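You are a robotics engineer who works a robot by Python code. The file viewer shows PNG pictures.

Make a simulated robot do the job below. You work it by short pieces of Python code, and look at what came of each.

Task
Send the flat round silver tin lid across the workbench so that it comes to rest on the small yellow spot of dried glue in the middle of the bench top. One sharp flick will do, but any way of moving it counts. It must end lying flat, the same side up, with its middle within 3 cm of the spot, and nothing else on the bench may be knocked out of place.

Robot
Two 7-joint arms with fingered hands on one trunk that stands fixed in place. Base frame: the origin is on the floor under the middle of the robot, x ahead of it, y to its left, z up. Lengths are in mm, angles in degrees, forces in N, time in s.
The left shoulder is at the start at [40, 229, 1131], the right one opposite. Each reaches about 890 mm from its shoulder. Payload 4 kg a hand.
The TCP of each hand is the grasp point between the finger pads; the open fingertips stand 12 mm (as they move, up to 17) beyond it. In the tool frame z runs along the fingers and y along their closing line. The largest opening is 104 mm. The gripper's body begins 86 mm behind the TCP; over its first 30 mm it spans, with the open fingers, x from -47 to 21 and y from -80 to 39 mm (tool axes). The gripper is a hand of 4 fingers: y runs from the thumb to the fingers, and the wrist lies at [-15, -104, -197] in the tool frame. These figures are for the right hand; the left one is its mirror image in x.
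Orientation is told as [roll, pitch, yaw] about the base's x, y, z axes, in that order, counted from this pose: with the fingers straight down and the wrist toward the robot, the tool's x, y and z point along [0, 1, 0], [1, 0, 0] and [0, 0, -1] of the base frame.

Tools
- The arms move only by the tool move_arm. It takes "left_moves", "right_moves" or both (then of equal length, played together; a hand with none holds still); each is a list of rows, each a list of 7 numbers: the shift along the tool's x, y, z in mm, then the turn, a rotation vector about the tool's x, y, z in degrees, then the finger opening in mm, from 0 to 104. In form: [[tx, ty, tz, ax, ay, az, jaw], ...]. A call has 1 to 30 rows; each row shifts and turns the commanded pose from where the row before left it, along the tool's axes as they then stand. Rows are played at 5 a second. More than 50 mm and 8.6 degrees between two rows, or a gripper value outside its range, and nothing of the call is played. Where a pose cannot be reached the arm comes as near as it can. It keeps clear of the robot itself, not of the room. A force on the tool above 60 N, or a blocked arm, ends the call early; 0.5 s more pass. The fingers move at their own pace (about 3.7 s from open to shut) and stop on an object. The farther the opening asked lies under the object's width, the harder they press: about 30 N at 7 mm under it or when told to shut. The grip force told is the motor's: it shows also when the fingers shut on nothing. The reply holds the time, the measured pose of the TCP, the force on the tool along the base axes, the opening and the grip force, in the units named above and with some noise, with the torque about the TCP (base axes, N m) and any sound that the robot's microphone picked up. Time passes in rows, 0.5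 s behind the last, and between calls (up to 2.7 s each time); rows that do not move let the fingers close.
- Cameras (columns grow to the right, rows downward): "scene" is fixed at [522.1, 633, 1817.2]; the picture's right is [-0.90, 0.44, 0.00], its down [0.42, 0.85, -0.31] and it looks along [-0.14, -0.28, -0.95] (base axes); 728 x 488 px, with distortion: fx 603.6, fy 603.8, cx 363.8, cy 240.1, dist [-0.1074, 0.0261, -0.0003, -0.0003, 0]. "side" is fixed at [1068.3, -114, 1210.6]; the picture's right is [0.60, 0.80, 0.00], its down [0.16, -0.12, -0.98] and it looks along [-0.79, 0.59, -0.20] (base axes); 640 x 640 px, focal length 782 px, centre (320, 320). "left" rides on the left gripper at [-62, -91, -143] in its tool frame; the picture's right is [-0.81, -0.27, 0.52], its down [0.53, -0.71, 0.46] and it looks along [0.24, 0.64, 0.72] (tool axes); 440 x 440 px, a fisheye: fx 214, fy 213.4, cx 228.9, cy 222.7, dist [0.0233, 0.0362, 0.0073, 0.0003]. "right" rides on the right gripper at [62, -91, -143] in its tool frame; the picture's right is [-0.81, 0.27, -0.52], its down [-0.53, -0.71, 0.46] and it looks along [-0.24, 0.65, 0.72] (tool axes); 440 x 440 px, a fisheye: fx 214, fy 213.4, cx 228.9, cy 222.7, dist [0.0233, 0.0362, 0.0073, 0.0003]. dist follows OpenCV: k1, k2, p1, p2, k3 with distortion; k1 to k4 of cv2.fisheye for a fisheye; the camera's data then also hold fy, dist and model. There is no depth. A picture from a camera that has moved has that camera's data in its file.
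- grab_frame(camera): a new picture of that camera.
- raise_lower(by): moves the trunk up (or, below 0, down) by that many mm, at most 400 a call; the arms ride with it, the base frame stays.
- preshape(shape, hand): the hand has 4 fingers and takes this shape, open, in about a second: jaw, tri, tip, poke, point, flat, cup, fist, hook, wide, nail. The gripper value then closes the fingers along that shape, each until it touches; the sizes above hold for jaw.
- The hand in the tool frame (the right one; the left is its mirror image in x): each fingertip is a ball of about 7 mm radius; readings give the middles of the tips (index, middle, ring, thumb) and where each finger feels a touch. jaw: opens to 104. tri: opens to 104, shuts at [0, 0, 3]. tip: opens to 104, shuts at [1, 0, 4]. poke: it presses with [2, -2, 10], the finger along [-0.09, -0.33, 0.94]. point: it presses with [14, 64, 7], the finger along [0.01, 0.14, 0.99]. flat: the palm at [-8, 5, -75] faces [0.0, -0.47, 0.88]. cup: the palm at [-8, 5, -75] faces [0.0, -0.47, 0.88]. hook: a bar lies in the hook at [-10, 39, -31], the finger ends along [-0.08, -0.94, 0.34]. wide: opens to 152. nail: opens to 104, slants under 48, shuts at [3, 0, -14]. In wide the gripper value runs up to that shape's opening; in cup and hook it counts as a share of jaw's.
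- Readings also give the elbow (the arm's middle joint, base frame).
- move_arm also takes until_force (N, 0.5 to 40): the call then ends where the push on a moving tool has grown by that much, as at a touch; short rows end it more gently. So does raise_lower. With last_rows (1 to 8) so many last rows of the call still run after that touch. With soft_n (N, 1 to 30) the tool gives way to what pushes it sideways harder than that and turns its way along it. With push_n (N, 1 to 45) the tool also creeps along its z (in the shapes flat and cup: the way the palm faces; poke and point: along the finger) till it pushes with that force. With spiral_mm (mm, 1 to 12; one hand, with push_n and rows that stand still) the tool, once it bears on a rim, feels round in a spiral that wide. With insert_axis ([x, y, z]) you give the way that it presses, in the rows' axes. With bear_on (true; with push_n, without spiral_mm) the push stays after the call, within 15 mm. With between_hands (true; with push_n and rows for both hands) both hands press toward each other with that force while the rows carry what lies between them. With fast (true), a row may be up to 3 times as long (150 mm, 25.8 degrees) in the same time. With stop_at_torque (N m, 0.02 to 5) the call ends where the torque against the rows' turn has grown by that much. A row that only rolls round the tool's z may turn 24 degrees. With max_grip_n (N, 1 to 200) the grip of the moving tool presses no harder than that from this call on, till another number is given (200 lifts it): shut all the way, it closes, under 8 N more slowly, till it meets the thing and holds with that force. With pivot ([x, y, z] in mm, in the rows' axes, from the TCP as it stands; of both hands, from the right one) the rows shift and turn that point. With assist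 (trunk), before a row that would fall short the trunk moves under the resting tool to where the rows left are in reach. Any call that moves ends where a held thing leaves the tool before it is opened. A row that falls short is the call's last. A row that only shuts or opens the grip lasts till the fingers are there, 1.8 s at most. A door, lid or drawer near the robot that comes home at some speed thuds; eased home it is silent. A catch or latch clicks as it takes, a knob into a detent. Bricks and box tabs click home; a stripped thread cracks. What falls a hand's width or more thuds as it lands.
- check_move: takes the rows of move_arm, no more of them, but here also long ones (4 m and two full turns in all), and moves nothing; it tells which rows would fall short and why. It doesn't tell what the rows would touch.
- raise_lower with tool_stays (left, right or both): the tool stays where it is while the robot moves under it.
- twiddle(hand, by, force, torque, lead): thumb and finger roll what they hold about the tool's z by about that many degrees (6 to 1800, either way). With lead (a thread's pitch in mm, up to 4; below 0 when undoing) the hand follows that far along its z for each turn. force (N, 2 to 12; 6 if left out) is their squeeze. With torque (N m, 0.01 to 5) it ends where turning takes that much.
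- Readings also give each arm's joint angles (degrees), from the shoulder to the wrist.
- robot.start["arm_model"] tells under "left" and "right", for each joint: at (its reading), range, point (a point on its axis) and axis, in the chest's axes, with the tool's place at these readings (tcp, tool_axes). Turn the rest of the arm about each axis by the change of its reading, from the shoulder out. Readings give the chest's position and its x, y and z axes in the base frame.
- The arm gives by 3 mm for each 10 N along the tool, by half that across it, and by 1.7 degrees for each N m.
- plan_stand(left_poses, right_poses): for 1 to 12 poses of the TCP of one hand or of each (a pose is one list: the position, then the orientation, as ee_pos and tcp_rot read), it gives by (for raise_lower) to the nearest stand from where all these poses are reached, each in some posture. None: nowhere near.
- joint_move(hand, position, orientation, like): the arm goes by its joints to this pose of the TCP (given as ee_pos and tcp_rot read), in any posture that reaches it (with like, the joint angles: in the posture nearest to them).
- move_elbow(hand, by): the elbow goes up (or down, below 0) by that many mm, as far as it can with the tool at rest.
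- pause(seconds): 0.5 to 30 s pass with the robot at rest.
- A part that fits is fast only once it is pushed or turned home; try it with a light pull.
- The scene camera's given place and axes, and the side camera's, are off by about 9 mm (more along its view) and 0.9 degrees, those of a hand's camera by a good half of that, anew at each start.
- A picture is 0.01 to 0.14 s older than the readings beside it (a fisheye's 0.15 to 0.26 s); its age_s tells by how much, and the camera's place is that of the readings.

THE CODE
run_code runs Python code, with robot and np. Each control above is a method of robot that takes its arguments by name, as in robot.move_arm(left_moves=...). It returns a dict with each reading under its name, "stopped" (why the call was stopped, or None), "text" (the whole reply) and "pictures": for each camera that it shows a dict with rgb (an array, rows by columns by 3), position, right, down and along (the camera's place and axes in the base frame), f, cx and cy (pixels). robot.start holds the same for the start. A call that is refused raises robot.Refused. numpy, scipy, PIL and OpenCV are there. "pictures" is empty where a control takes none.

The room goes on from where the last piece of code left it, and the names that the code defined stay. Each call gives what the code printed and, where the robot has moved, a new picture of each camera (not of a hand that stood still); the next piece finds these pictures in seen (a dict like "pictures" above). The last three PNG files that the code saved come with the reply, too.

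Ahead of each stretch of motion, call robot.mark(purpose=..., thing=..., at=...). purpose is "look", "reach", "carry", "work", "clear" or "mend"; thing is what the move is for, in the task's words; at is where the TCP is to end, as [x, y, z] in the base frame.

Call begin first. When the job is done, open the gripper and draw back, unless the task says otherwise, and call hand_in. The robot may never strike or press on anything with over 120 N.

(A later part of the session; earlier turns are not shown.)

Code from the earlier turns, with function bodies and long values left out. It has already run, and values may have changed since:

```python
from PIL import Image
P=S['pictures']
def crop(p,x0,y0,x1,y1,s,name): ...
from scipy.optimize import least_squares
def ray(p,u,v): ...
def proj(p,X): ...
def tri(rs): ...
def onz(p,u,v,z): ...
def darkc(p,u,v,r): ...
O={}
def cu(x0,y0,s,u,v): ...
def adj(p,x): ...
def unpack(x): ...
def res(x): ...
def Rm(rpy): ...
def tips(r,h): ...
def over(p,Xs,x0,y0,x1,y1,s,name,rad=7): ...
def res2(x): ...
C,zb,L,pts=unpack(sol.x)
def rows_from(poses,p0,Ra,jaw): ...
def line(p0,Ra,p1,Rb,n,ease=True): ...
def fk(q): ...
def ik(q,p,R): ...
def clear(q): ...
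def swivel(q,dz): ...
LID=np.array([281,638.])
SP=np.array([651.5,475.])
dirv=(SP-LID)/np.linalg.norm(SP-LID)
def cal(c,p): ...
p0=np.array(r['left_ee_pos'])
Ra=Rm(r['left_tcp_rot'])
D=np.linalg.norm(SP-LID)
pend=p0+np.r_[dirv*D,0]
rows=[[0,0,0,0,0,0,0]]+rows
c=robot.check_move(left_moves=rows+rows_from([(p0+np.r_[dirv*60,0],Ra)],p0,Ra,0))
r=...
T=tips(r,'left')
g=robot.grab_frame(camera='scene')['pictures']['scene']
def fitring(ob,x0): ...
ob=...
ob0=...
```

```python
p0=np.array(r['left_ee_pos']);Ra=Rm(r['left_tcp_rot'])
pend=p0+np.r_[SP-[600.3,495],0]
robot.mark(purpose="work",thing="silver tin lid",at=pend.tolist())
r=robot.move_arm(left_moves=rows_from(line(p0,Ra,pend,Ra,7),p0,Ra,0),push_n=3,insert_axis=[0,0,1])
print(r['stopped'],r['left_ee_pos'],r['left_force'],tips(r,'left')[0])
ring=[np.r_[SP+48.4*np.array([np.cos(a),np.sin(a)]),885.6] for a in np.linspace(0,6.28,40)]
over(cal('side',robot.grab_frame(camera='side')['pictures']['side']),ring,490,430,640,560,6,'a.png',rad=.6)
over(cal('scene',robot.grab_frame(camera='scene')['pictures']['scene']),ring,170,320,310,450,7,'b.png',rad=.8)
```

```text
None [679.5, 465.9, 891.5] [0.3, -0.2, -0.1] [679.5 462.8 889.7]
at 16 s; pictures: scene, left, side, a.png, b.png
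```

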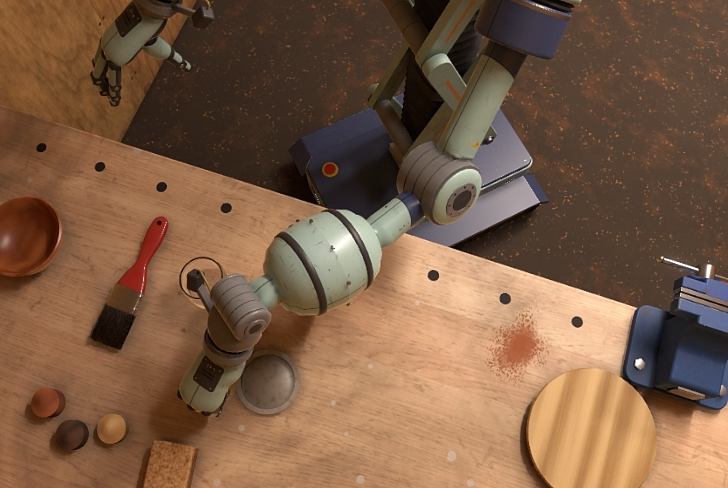

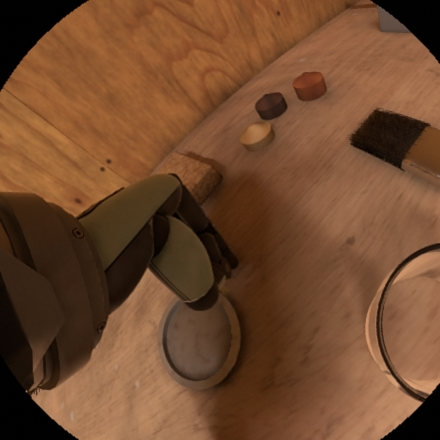

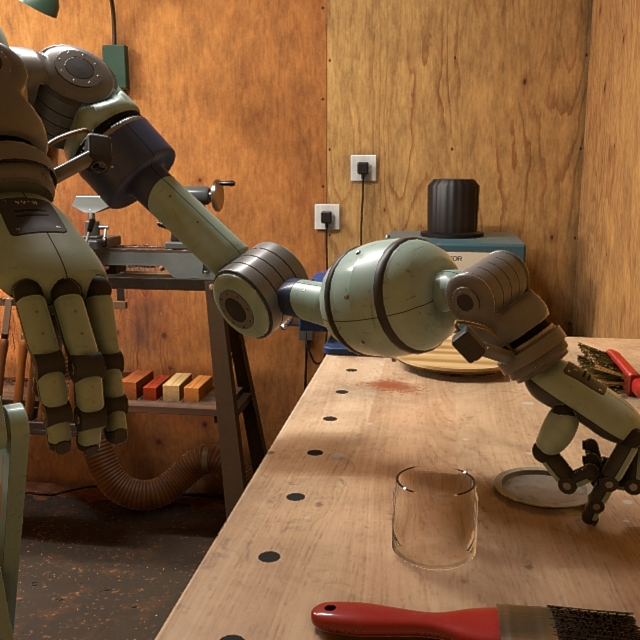

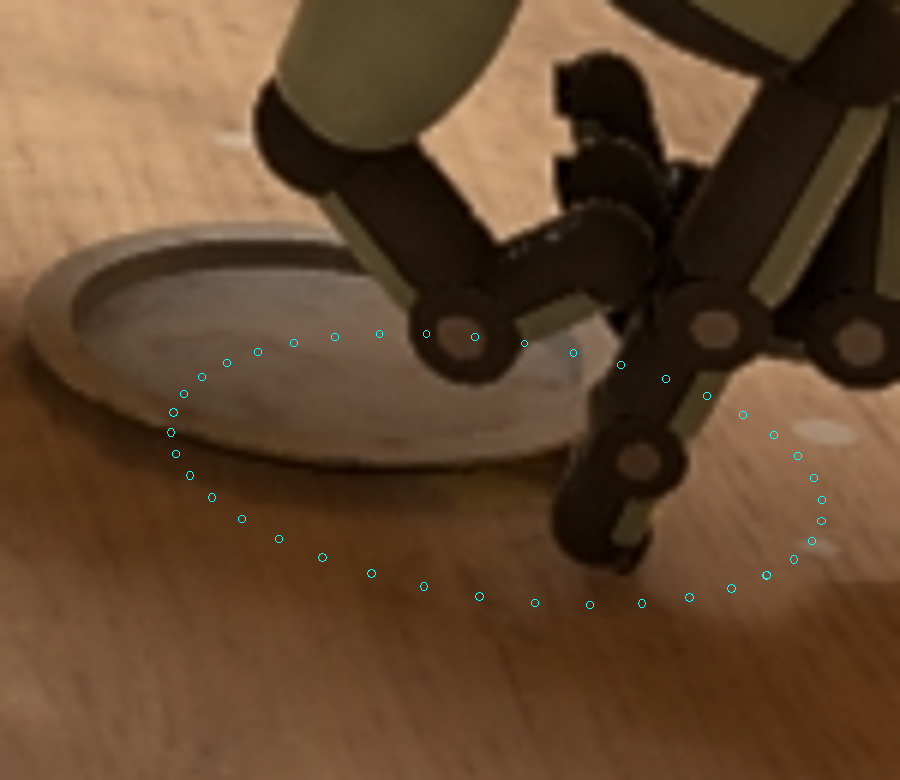

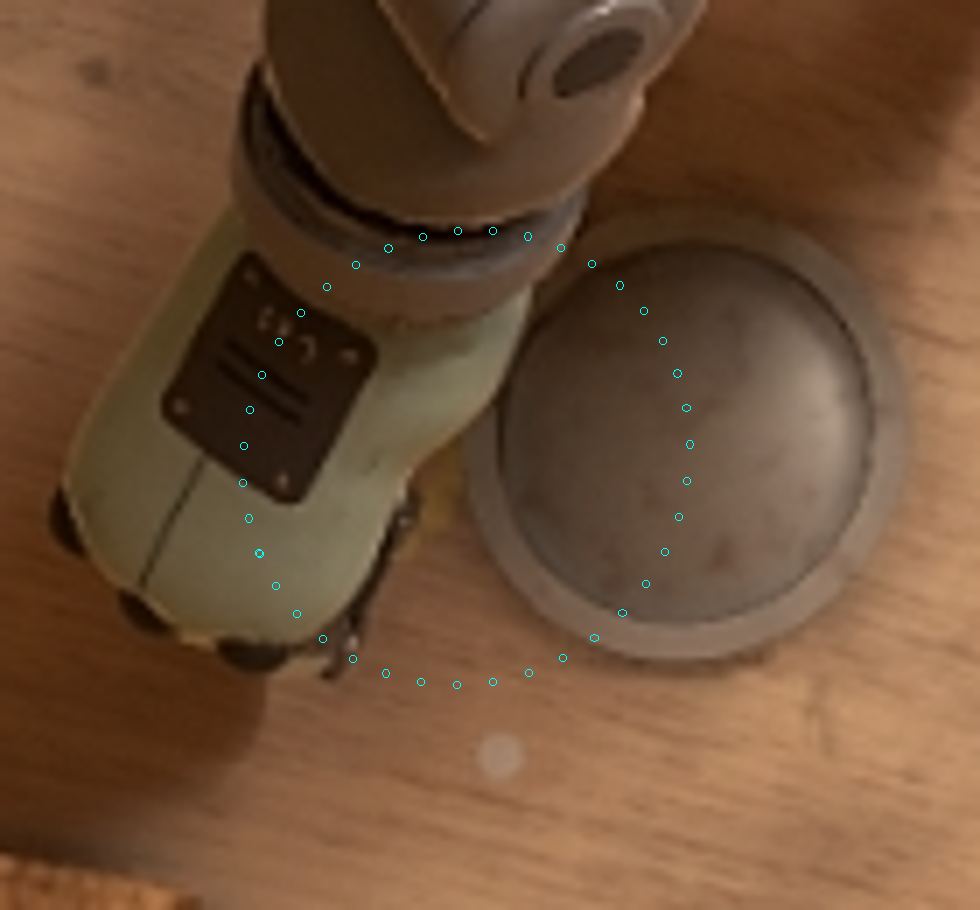

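```python
ob=[('scene',cu(170,320,7,*uv)) for uv in[(700,203),(850,270),(910,430),(850,585),(680,660),(520,595),(465,450)]]+[('side',cu(490,430,6,*uv)) for uv in[(22,312),(80,245),(220,222),(100,398),(250,450),(420,466),(550,452)]]
f=fitring(ob,[606,492,886]);print(f)
L2=f[0][:2];d2=(SP-L2)/np.linalg.norm(SP-L2);print(np.linalg.norm(SP-L2))
p0=np.array(r['left_ee_pos']);Ra=Rm(r['left_tcp_rot'])
ballT=np.array([-2.4,1.0,0])
B=np.r_[L2-d2*(48.5+7+9),899]-Ra@ballT
robot.mark(purpose="mend",thing="silver tin lid",at=[B[0],B[1],891.])
fr=[0,.06,.25,.5,.75,.93,1,1];zs=[901,911,916,917,916,912,905,899]
ps=[(np.r_[p0[:2]+(B[:2]-p0[:2])*a,z],Ra) for a,z in zip(fr,zs)]
r=robot.move_arm(left_moves=rows_from(ps,p0,Ra,0));print(r['stopped'],r['left_ee_pos'],r['left_force'])
r=robot.move_arm(left_moves=[[0,0,2,0,0,0,0]]*7,until_force=2.5);print(r['stopped'],r['left_ee_pos'],r['left_force'],r.get('left_touch'),r['left_fingertips'][0],tips(r,'left')[0],B)
crop(robot.grab_frame(camera='side')['pictures']['side'],450,390,630,540,5,'a.png')
```

```text
(array([606.4, 490.9, 886.1,  48.6]), array([0.8, 0.4]), array([ 0.3,  0.1, -0.3,  0.2, -0.2,  0.5, -0.6, -0.3,  0.1, -0. ,  0.2,
        0.2, -0.5,  0.4]))
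47.87406325557788
None [543.4, 513.0, 899.2] [-0.4, -0.4, -0.3]
stopped in row 7 (left hand): the force on the tool changed by as much as was asked; the commanded pose now lies on the row's line, as far along as the tool got [542.1, 511.7, 890.1] [-1.5, 0.3, 1.0] [[-5.7, 2.1, 10.9], None, None, None] [-3.0, -1.5, 2.9] [542.3 508.4 887.2] [543.5 514.  899. ]
at 20 s; pictures: scene, left, side, a.png
```

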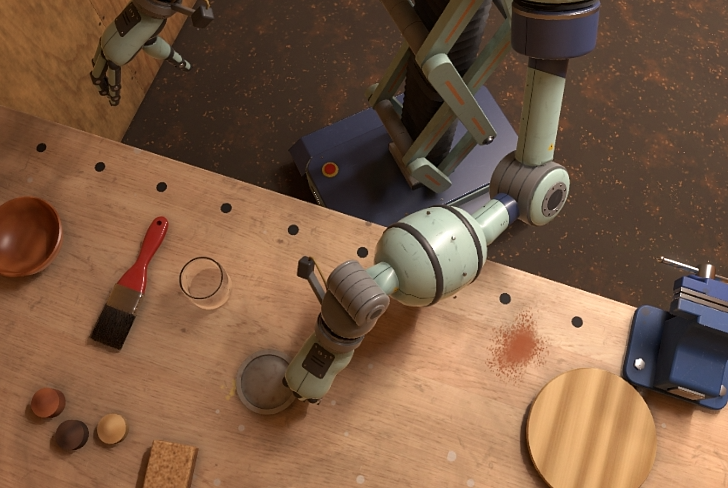

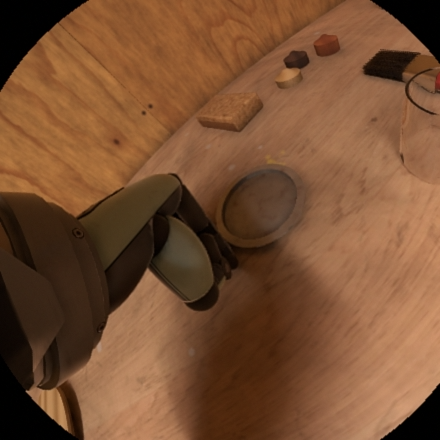

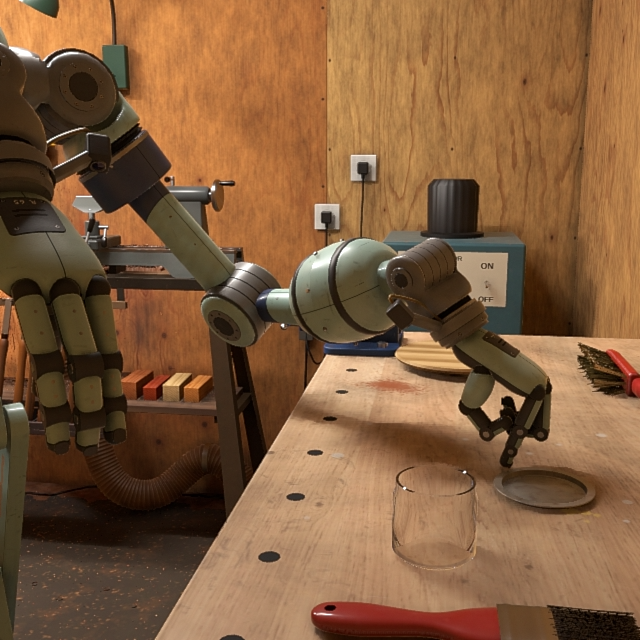

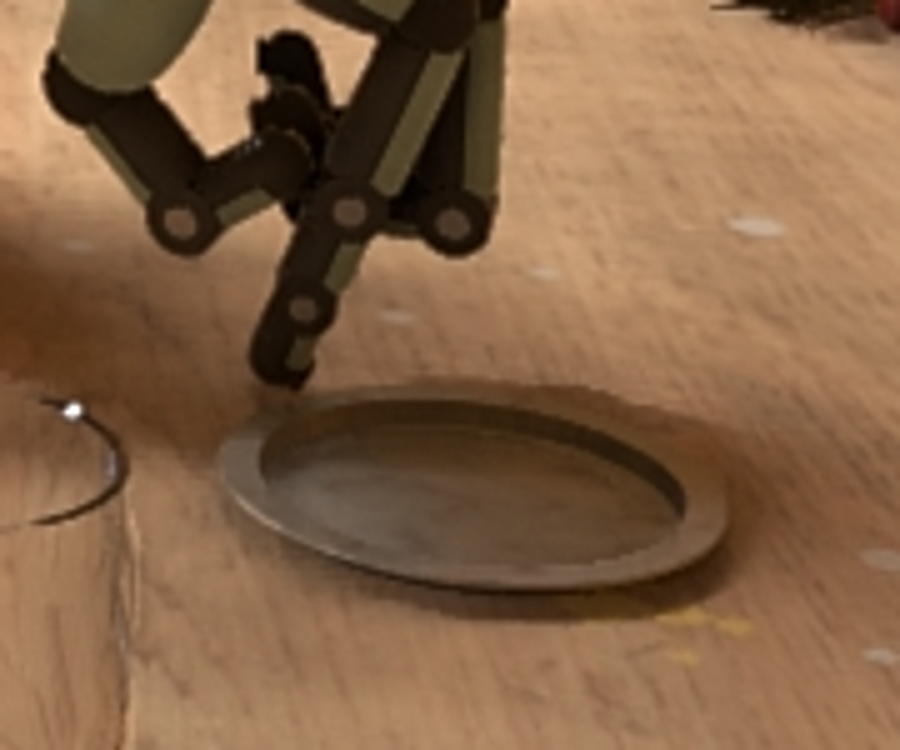

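```python
p0=np.array(r['left_ee_pos']);Ra=Rm([0,0,r['left_tcp_rot'][2]]);b0=tips(r,'left')[0]
print(proj(C['side'],b0),cu(450,390,5,281,355))
off=p0[:2]-b0[:2]
a=L2-d2*58+off;b=SP-d2*55.3+off
ps=[(np.r_[(p0[:2]+a)/2,p0[2]+.3],Ra),(np.r_[a,p0[2]+.4],Ra)]+[(np.r_[a+(b-a)*t,p0[2]+.4],Ra) for t in(.12,.27,.43,.59,.74,.87,.96,1)]
robot.mark(purpose="work",thing="silver tin lid",at=ps[-1][0].tolist())
r=robot.move_arm(left_moves=rows_from(ps,p0,Ra,0))
print(r['stopped'],r['left_ee_pos'],r['left_force'],r.get('left_touch'),tips(r,'left')[0])
over(cal('side',robot.grab_frame(camera='side')['pictures']['side']),ring,490,430,640,560,6,'a.png',rad=.6)
over(cal('scene',robot.grab_frame(camera='scene')['pictures']['scene']),ring,170,320,310,450,7,'b.png',rad=.8)
```

```text
[[504.5 461. ]] (505.7, 460.5)
None [598.7, 498.7, 891.4] [-0.2, 0.3, 0.3] None [599.3 497.1 888.2]
at 23 s; pictures: scene, left, side, a.png, b.png
```

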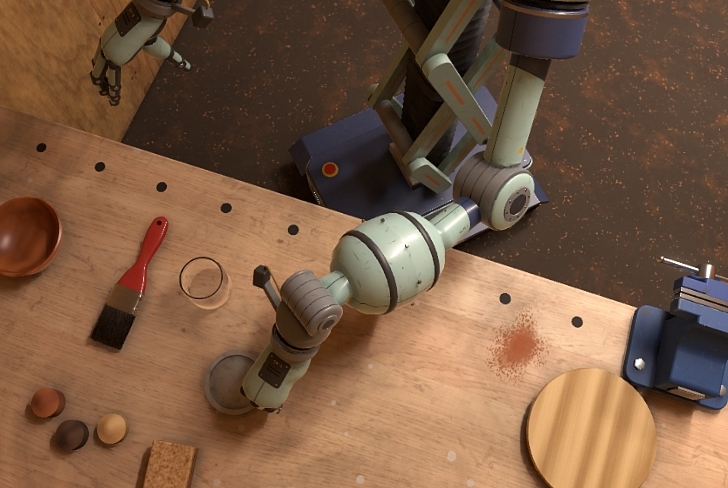

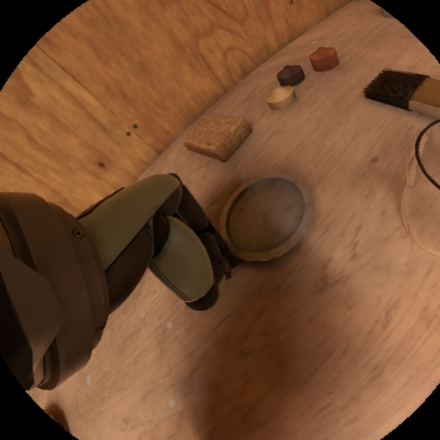

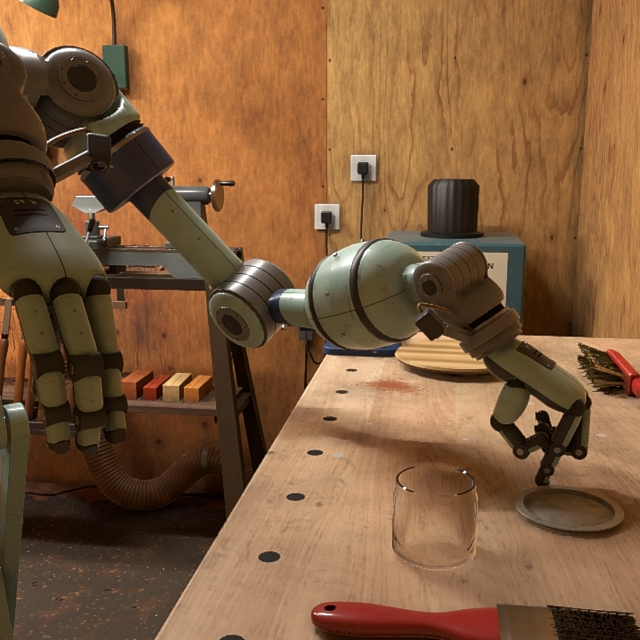

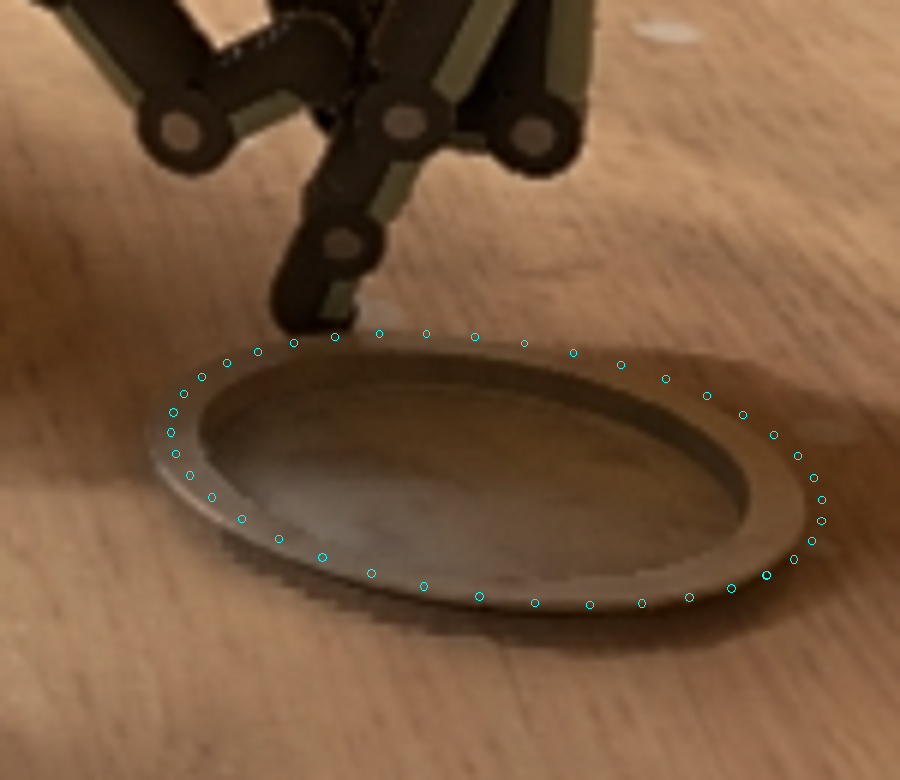

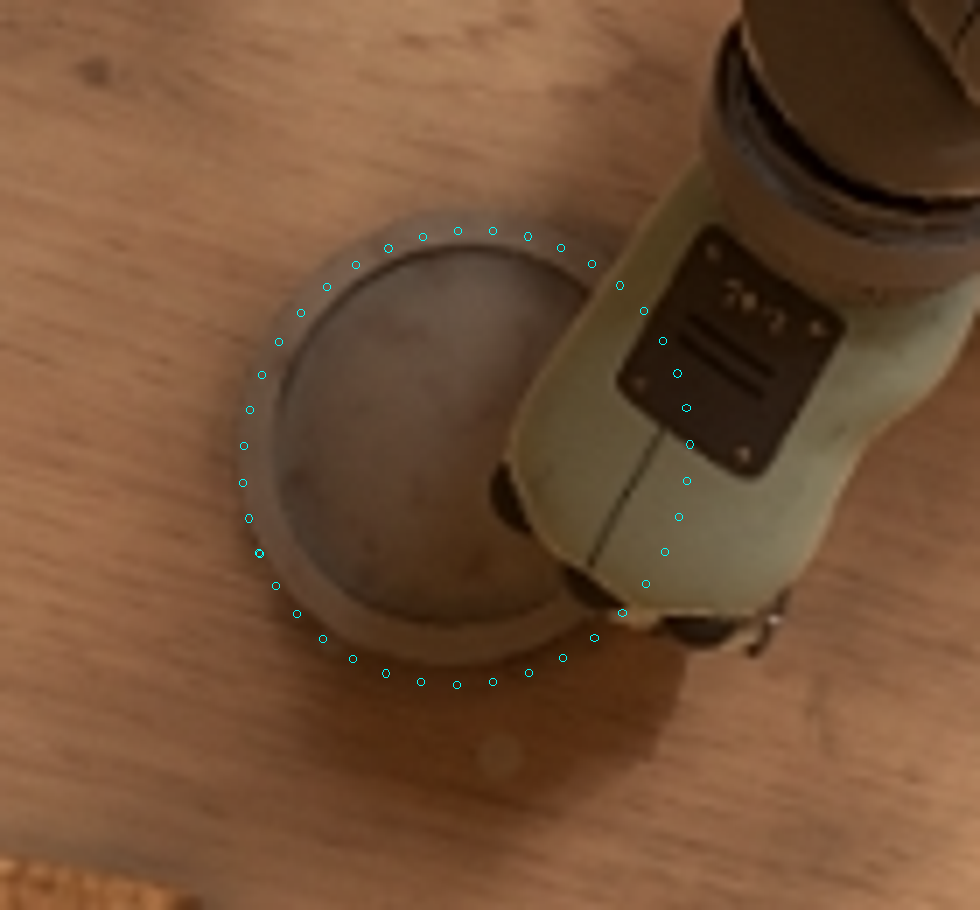

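```python
p0=np.array(r['left_ee_pos']);Ra=Rm(r['left_tcp_rot'])
pend=p0+[-110,10,130]
robot.mark(purpose="clear",thing="silver tin lid",at=pend.tolist())
r=robot.move_arm(left_moves=rows_from(line(p0,Ra,pend,Ra,7),p0,Ra,0));print(r['stopped'],r['left_ee_pos'],r['left_force'])
r=robot.preshape(shape='jaw',hand='left');print(r['stopped'],r['left_opening'])
g=robot.grab_frame(camera='scene')['pictures']['scene']
over(cal('scene',g),ring,170,320,310,450,7,'a.png',rad=.8)
Image.fromarray(((np.array(g['rgb']).astype(float)+np.array(P['scene']['rgb']))/2).astype(np.uint8)).resize((1456,976),Image.BICUBIC).save('b.png')
```

```text
None [490.8, 509.1, 1021.4] [0.4, 0.1, 0.5]
None 96.6
at 25 s; pictures: scene, left, side, a.png, b.png
```

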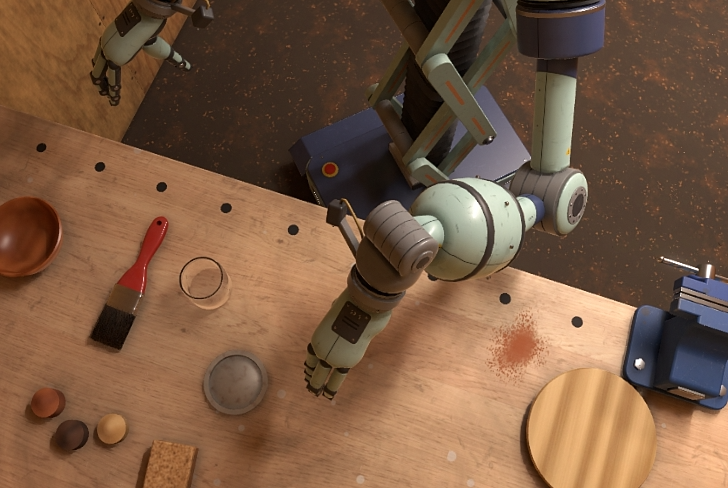

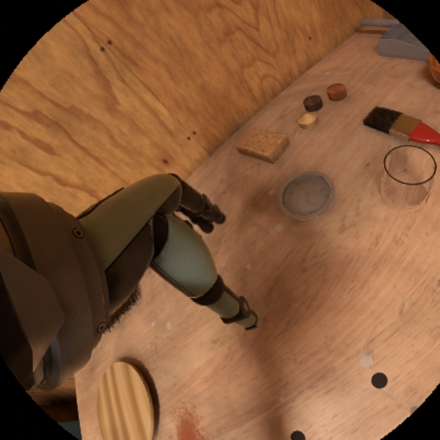

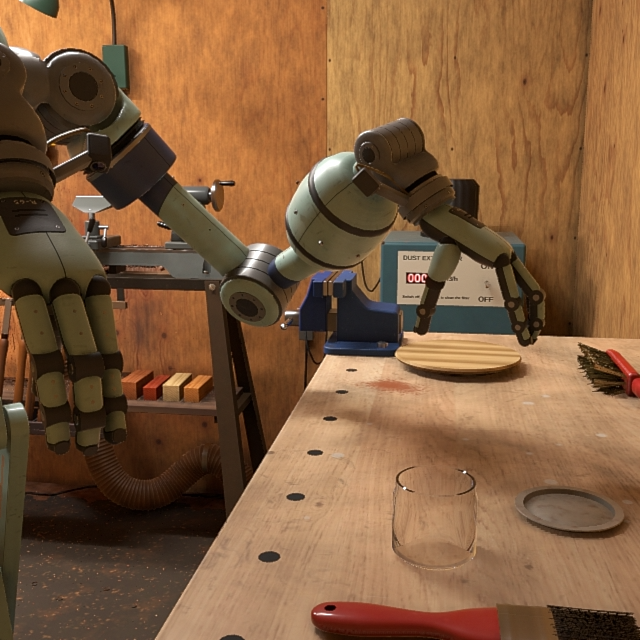

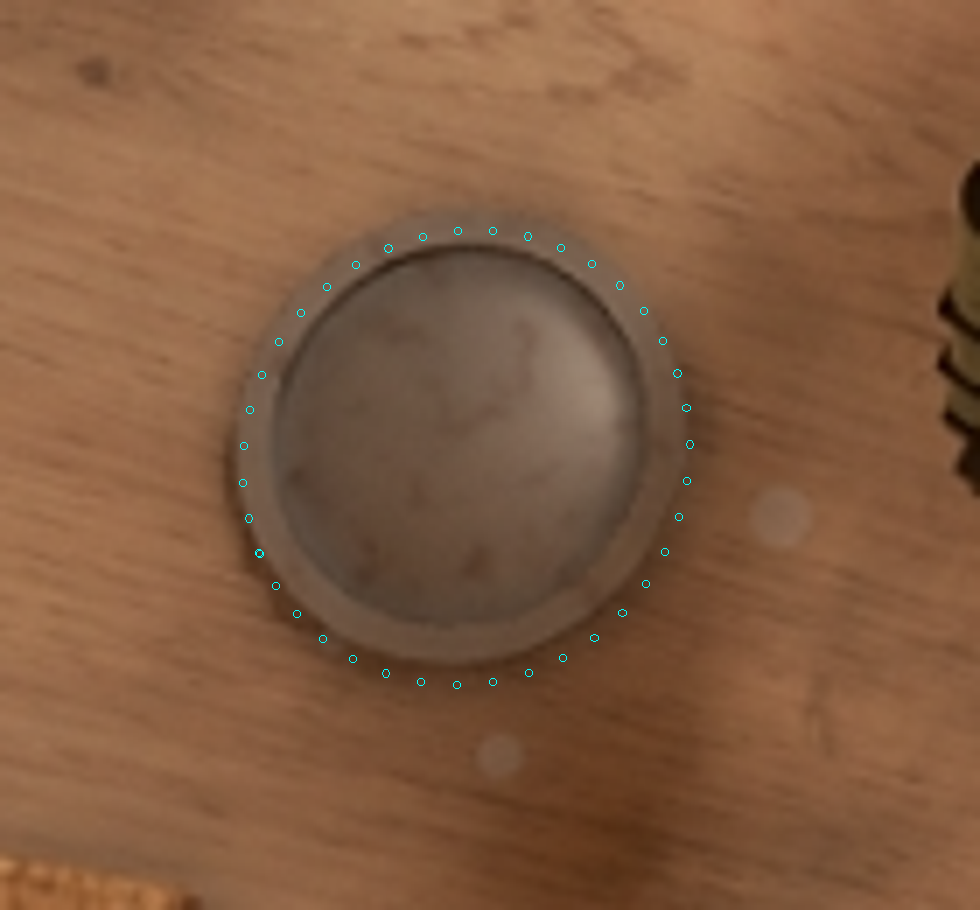

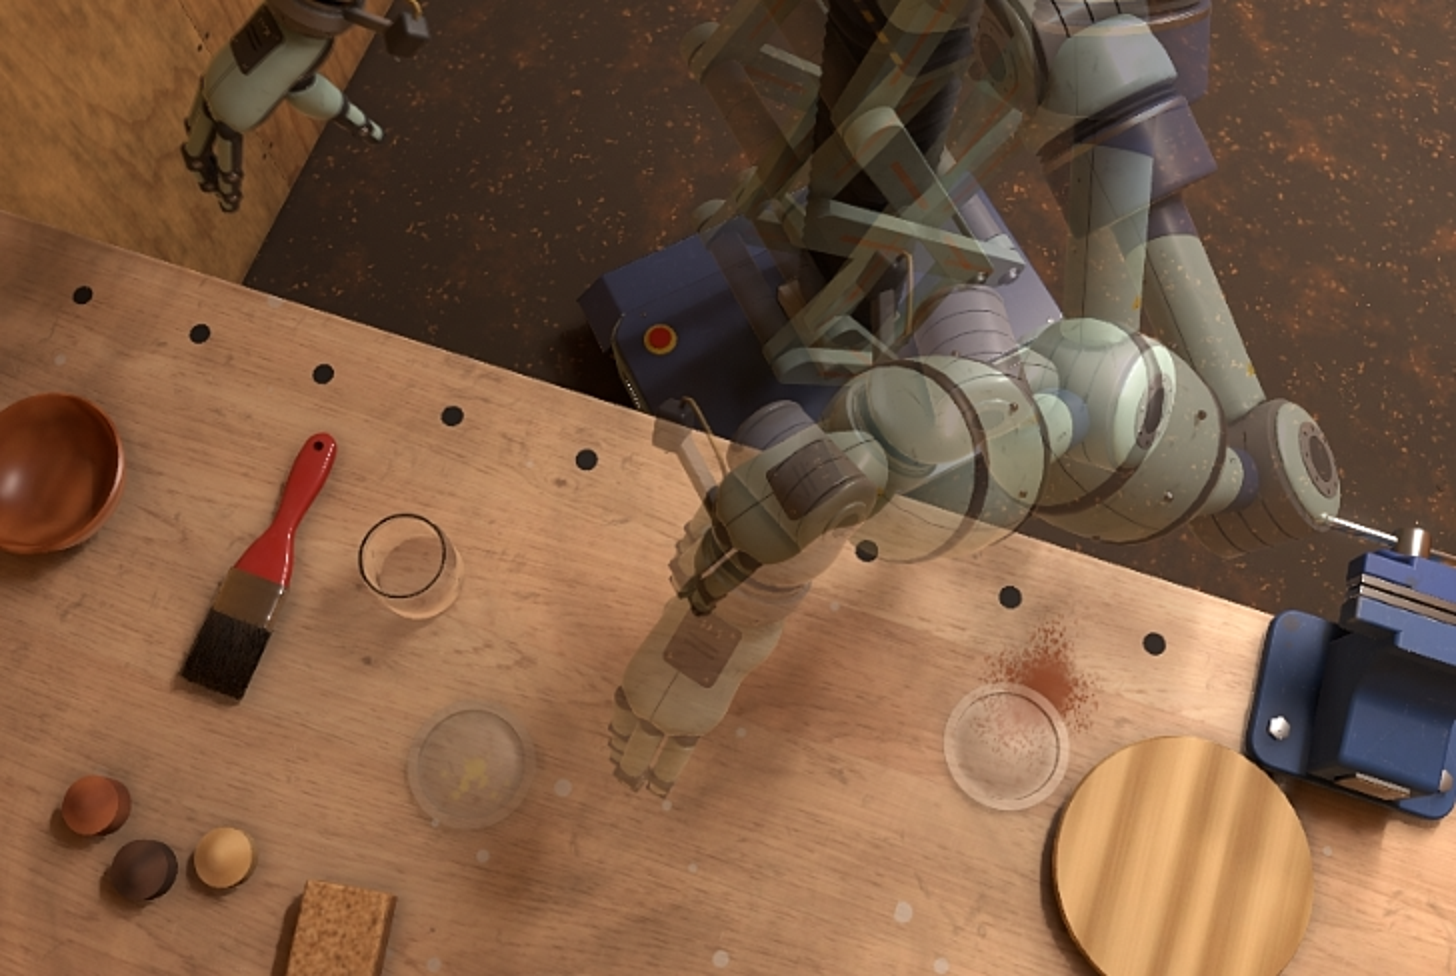

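Request:
hand_in()

```text
Handed in.
```

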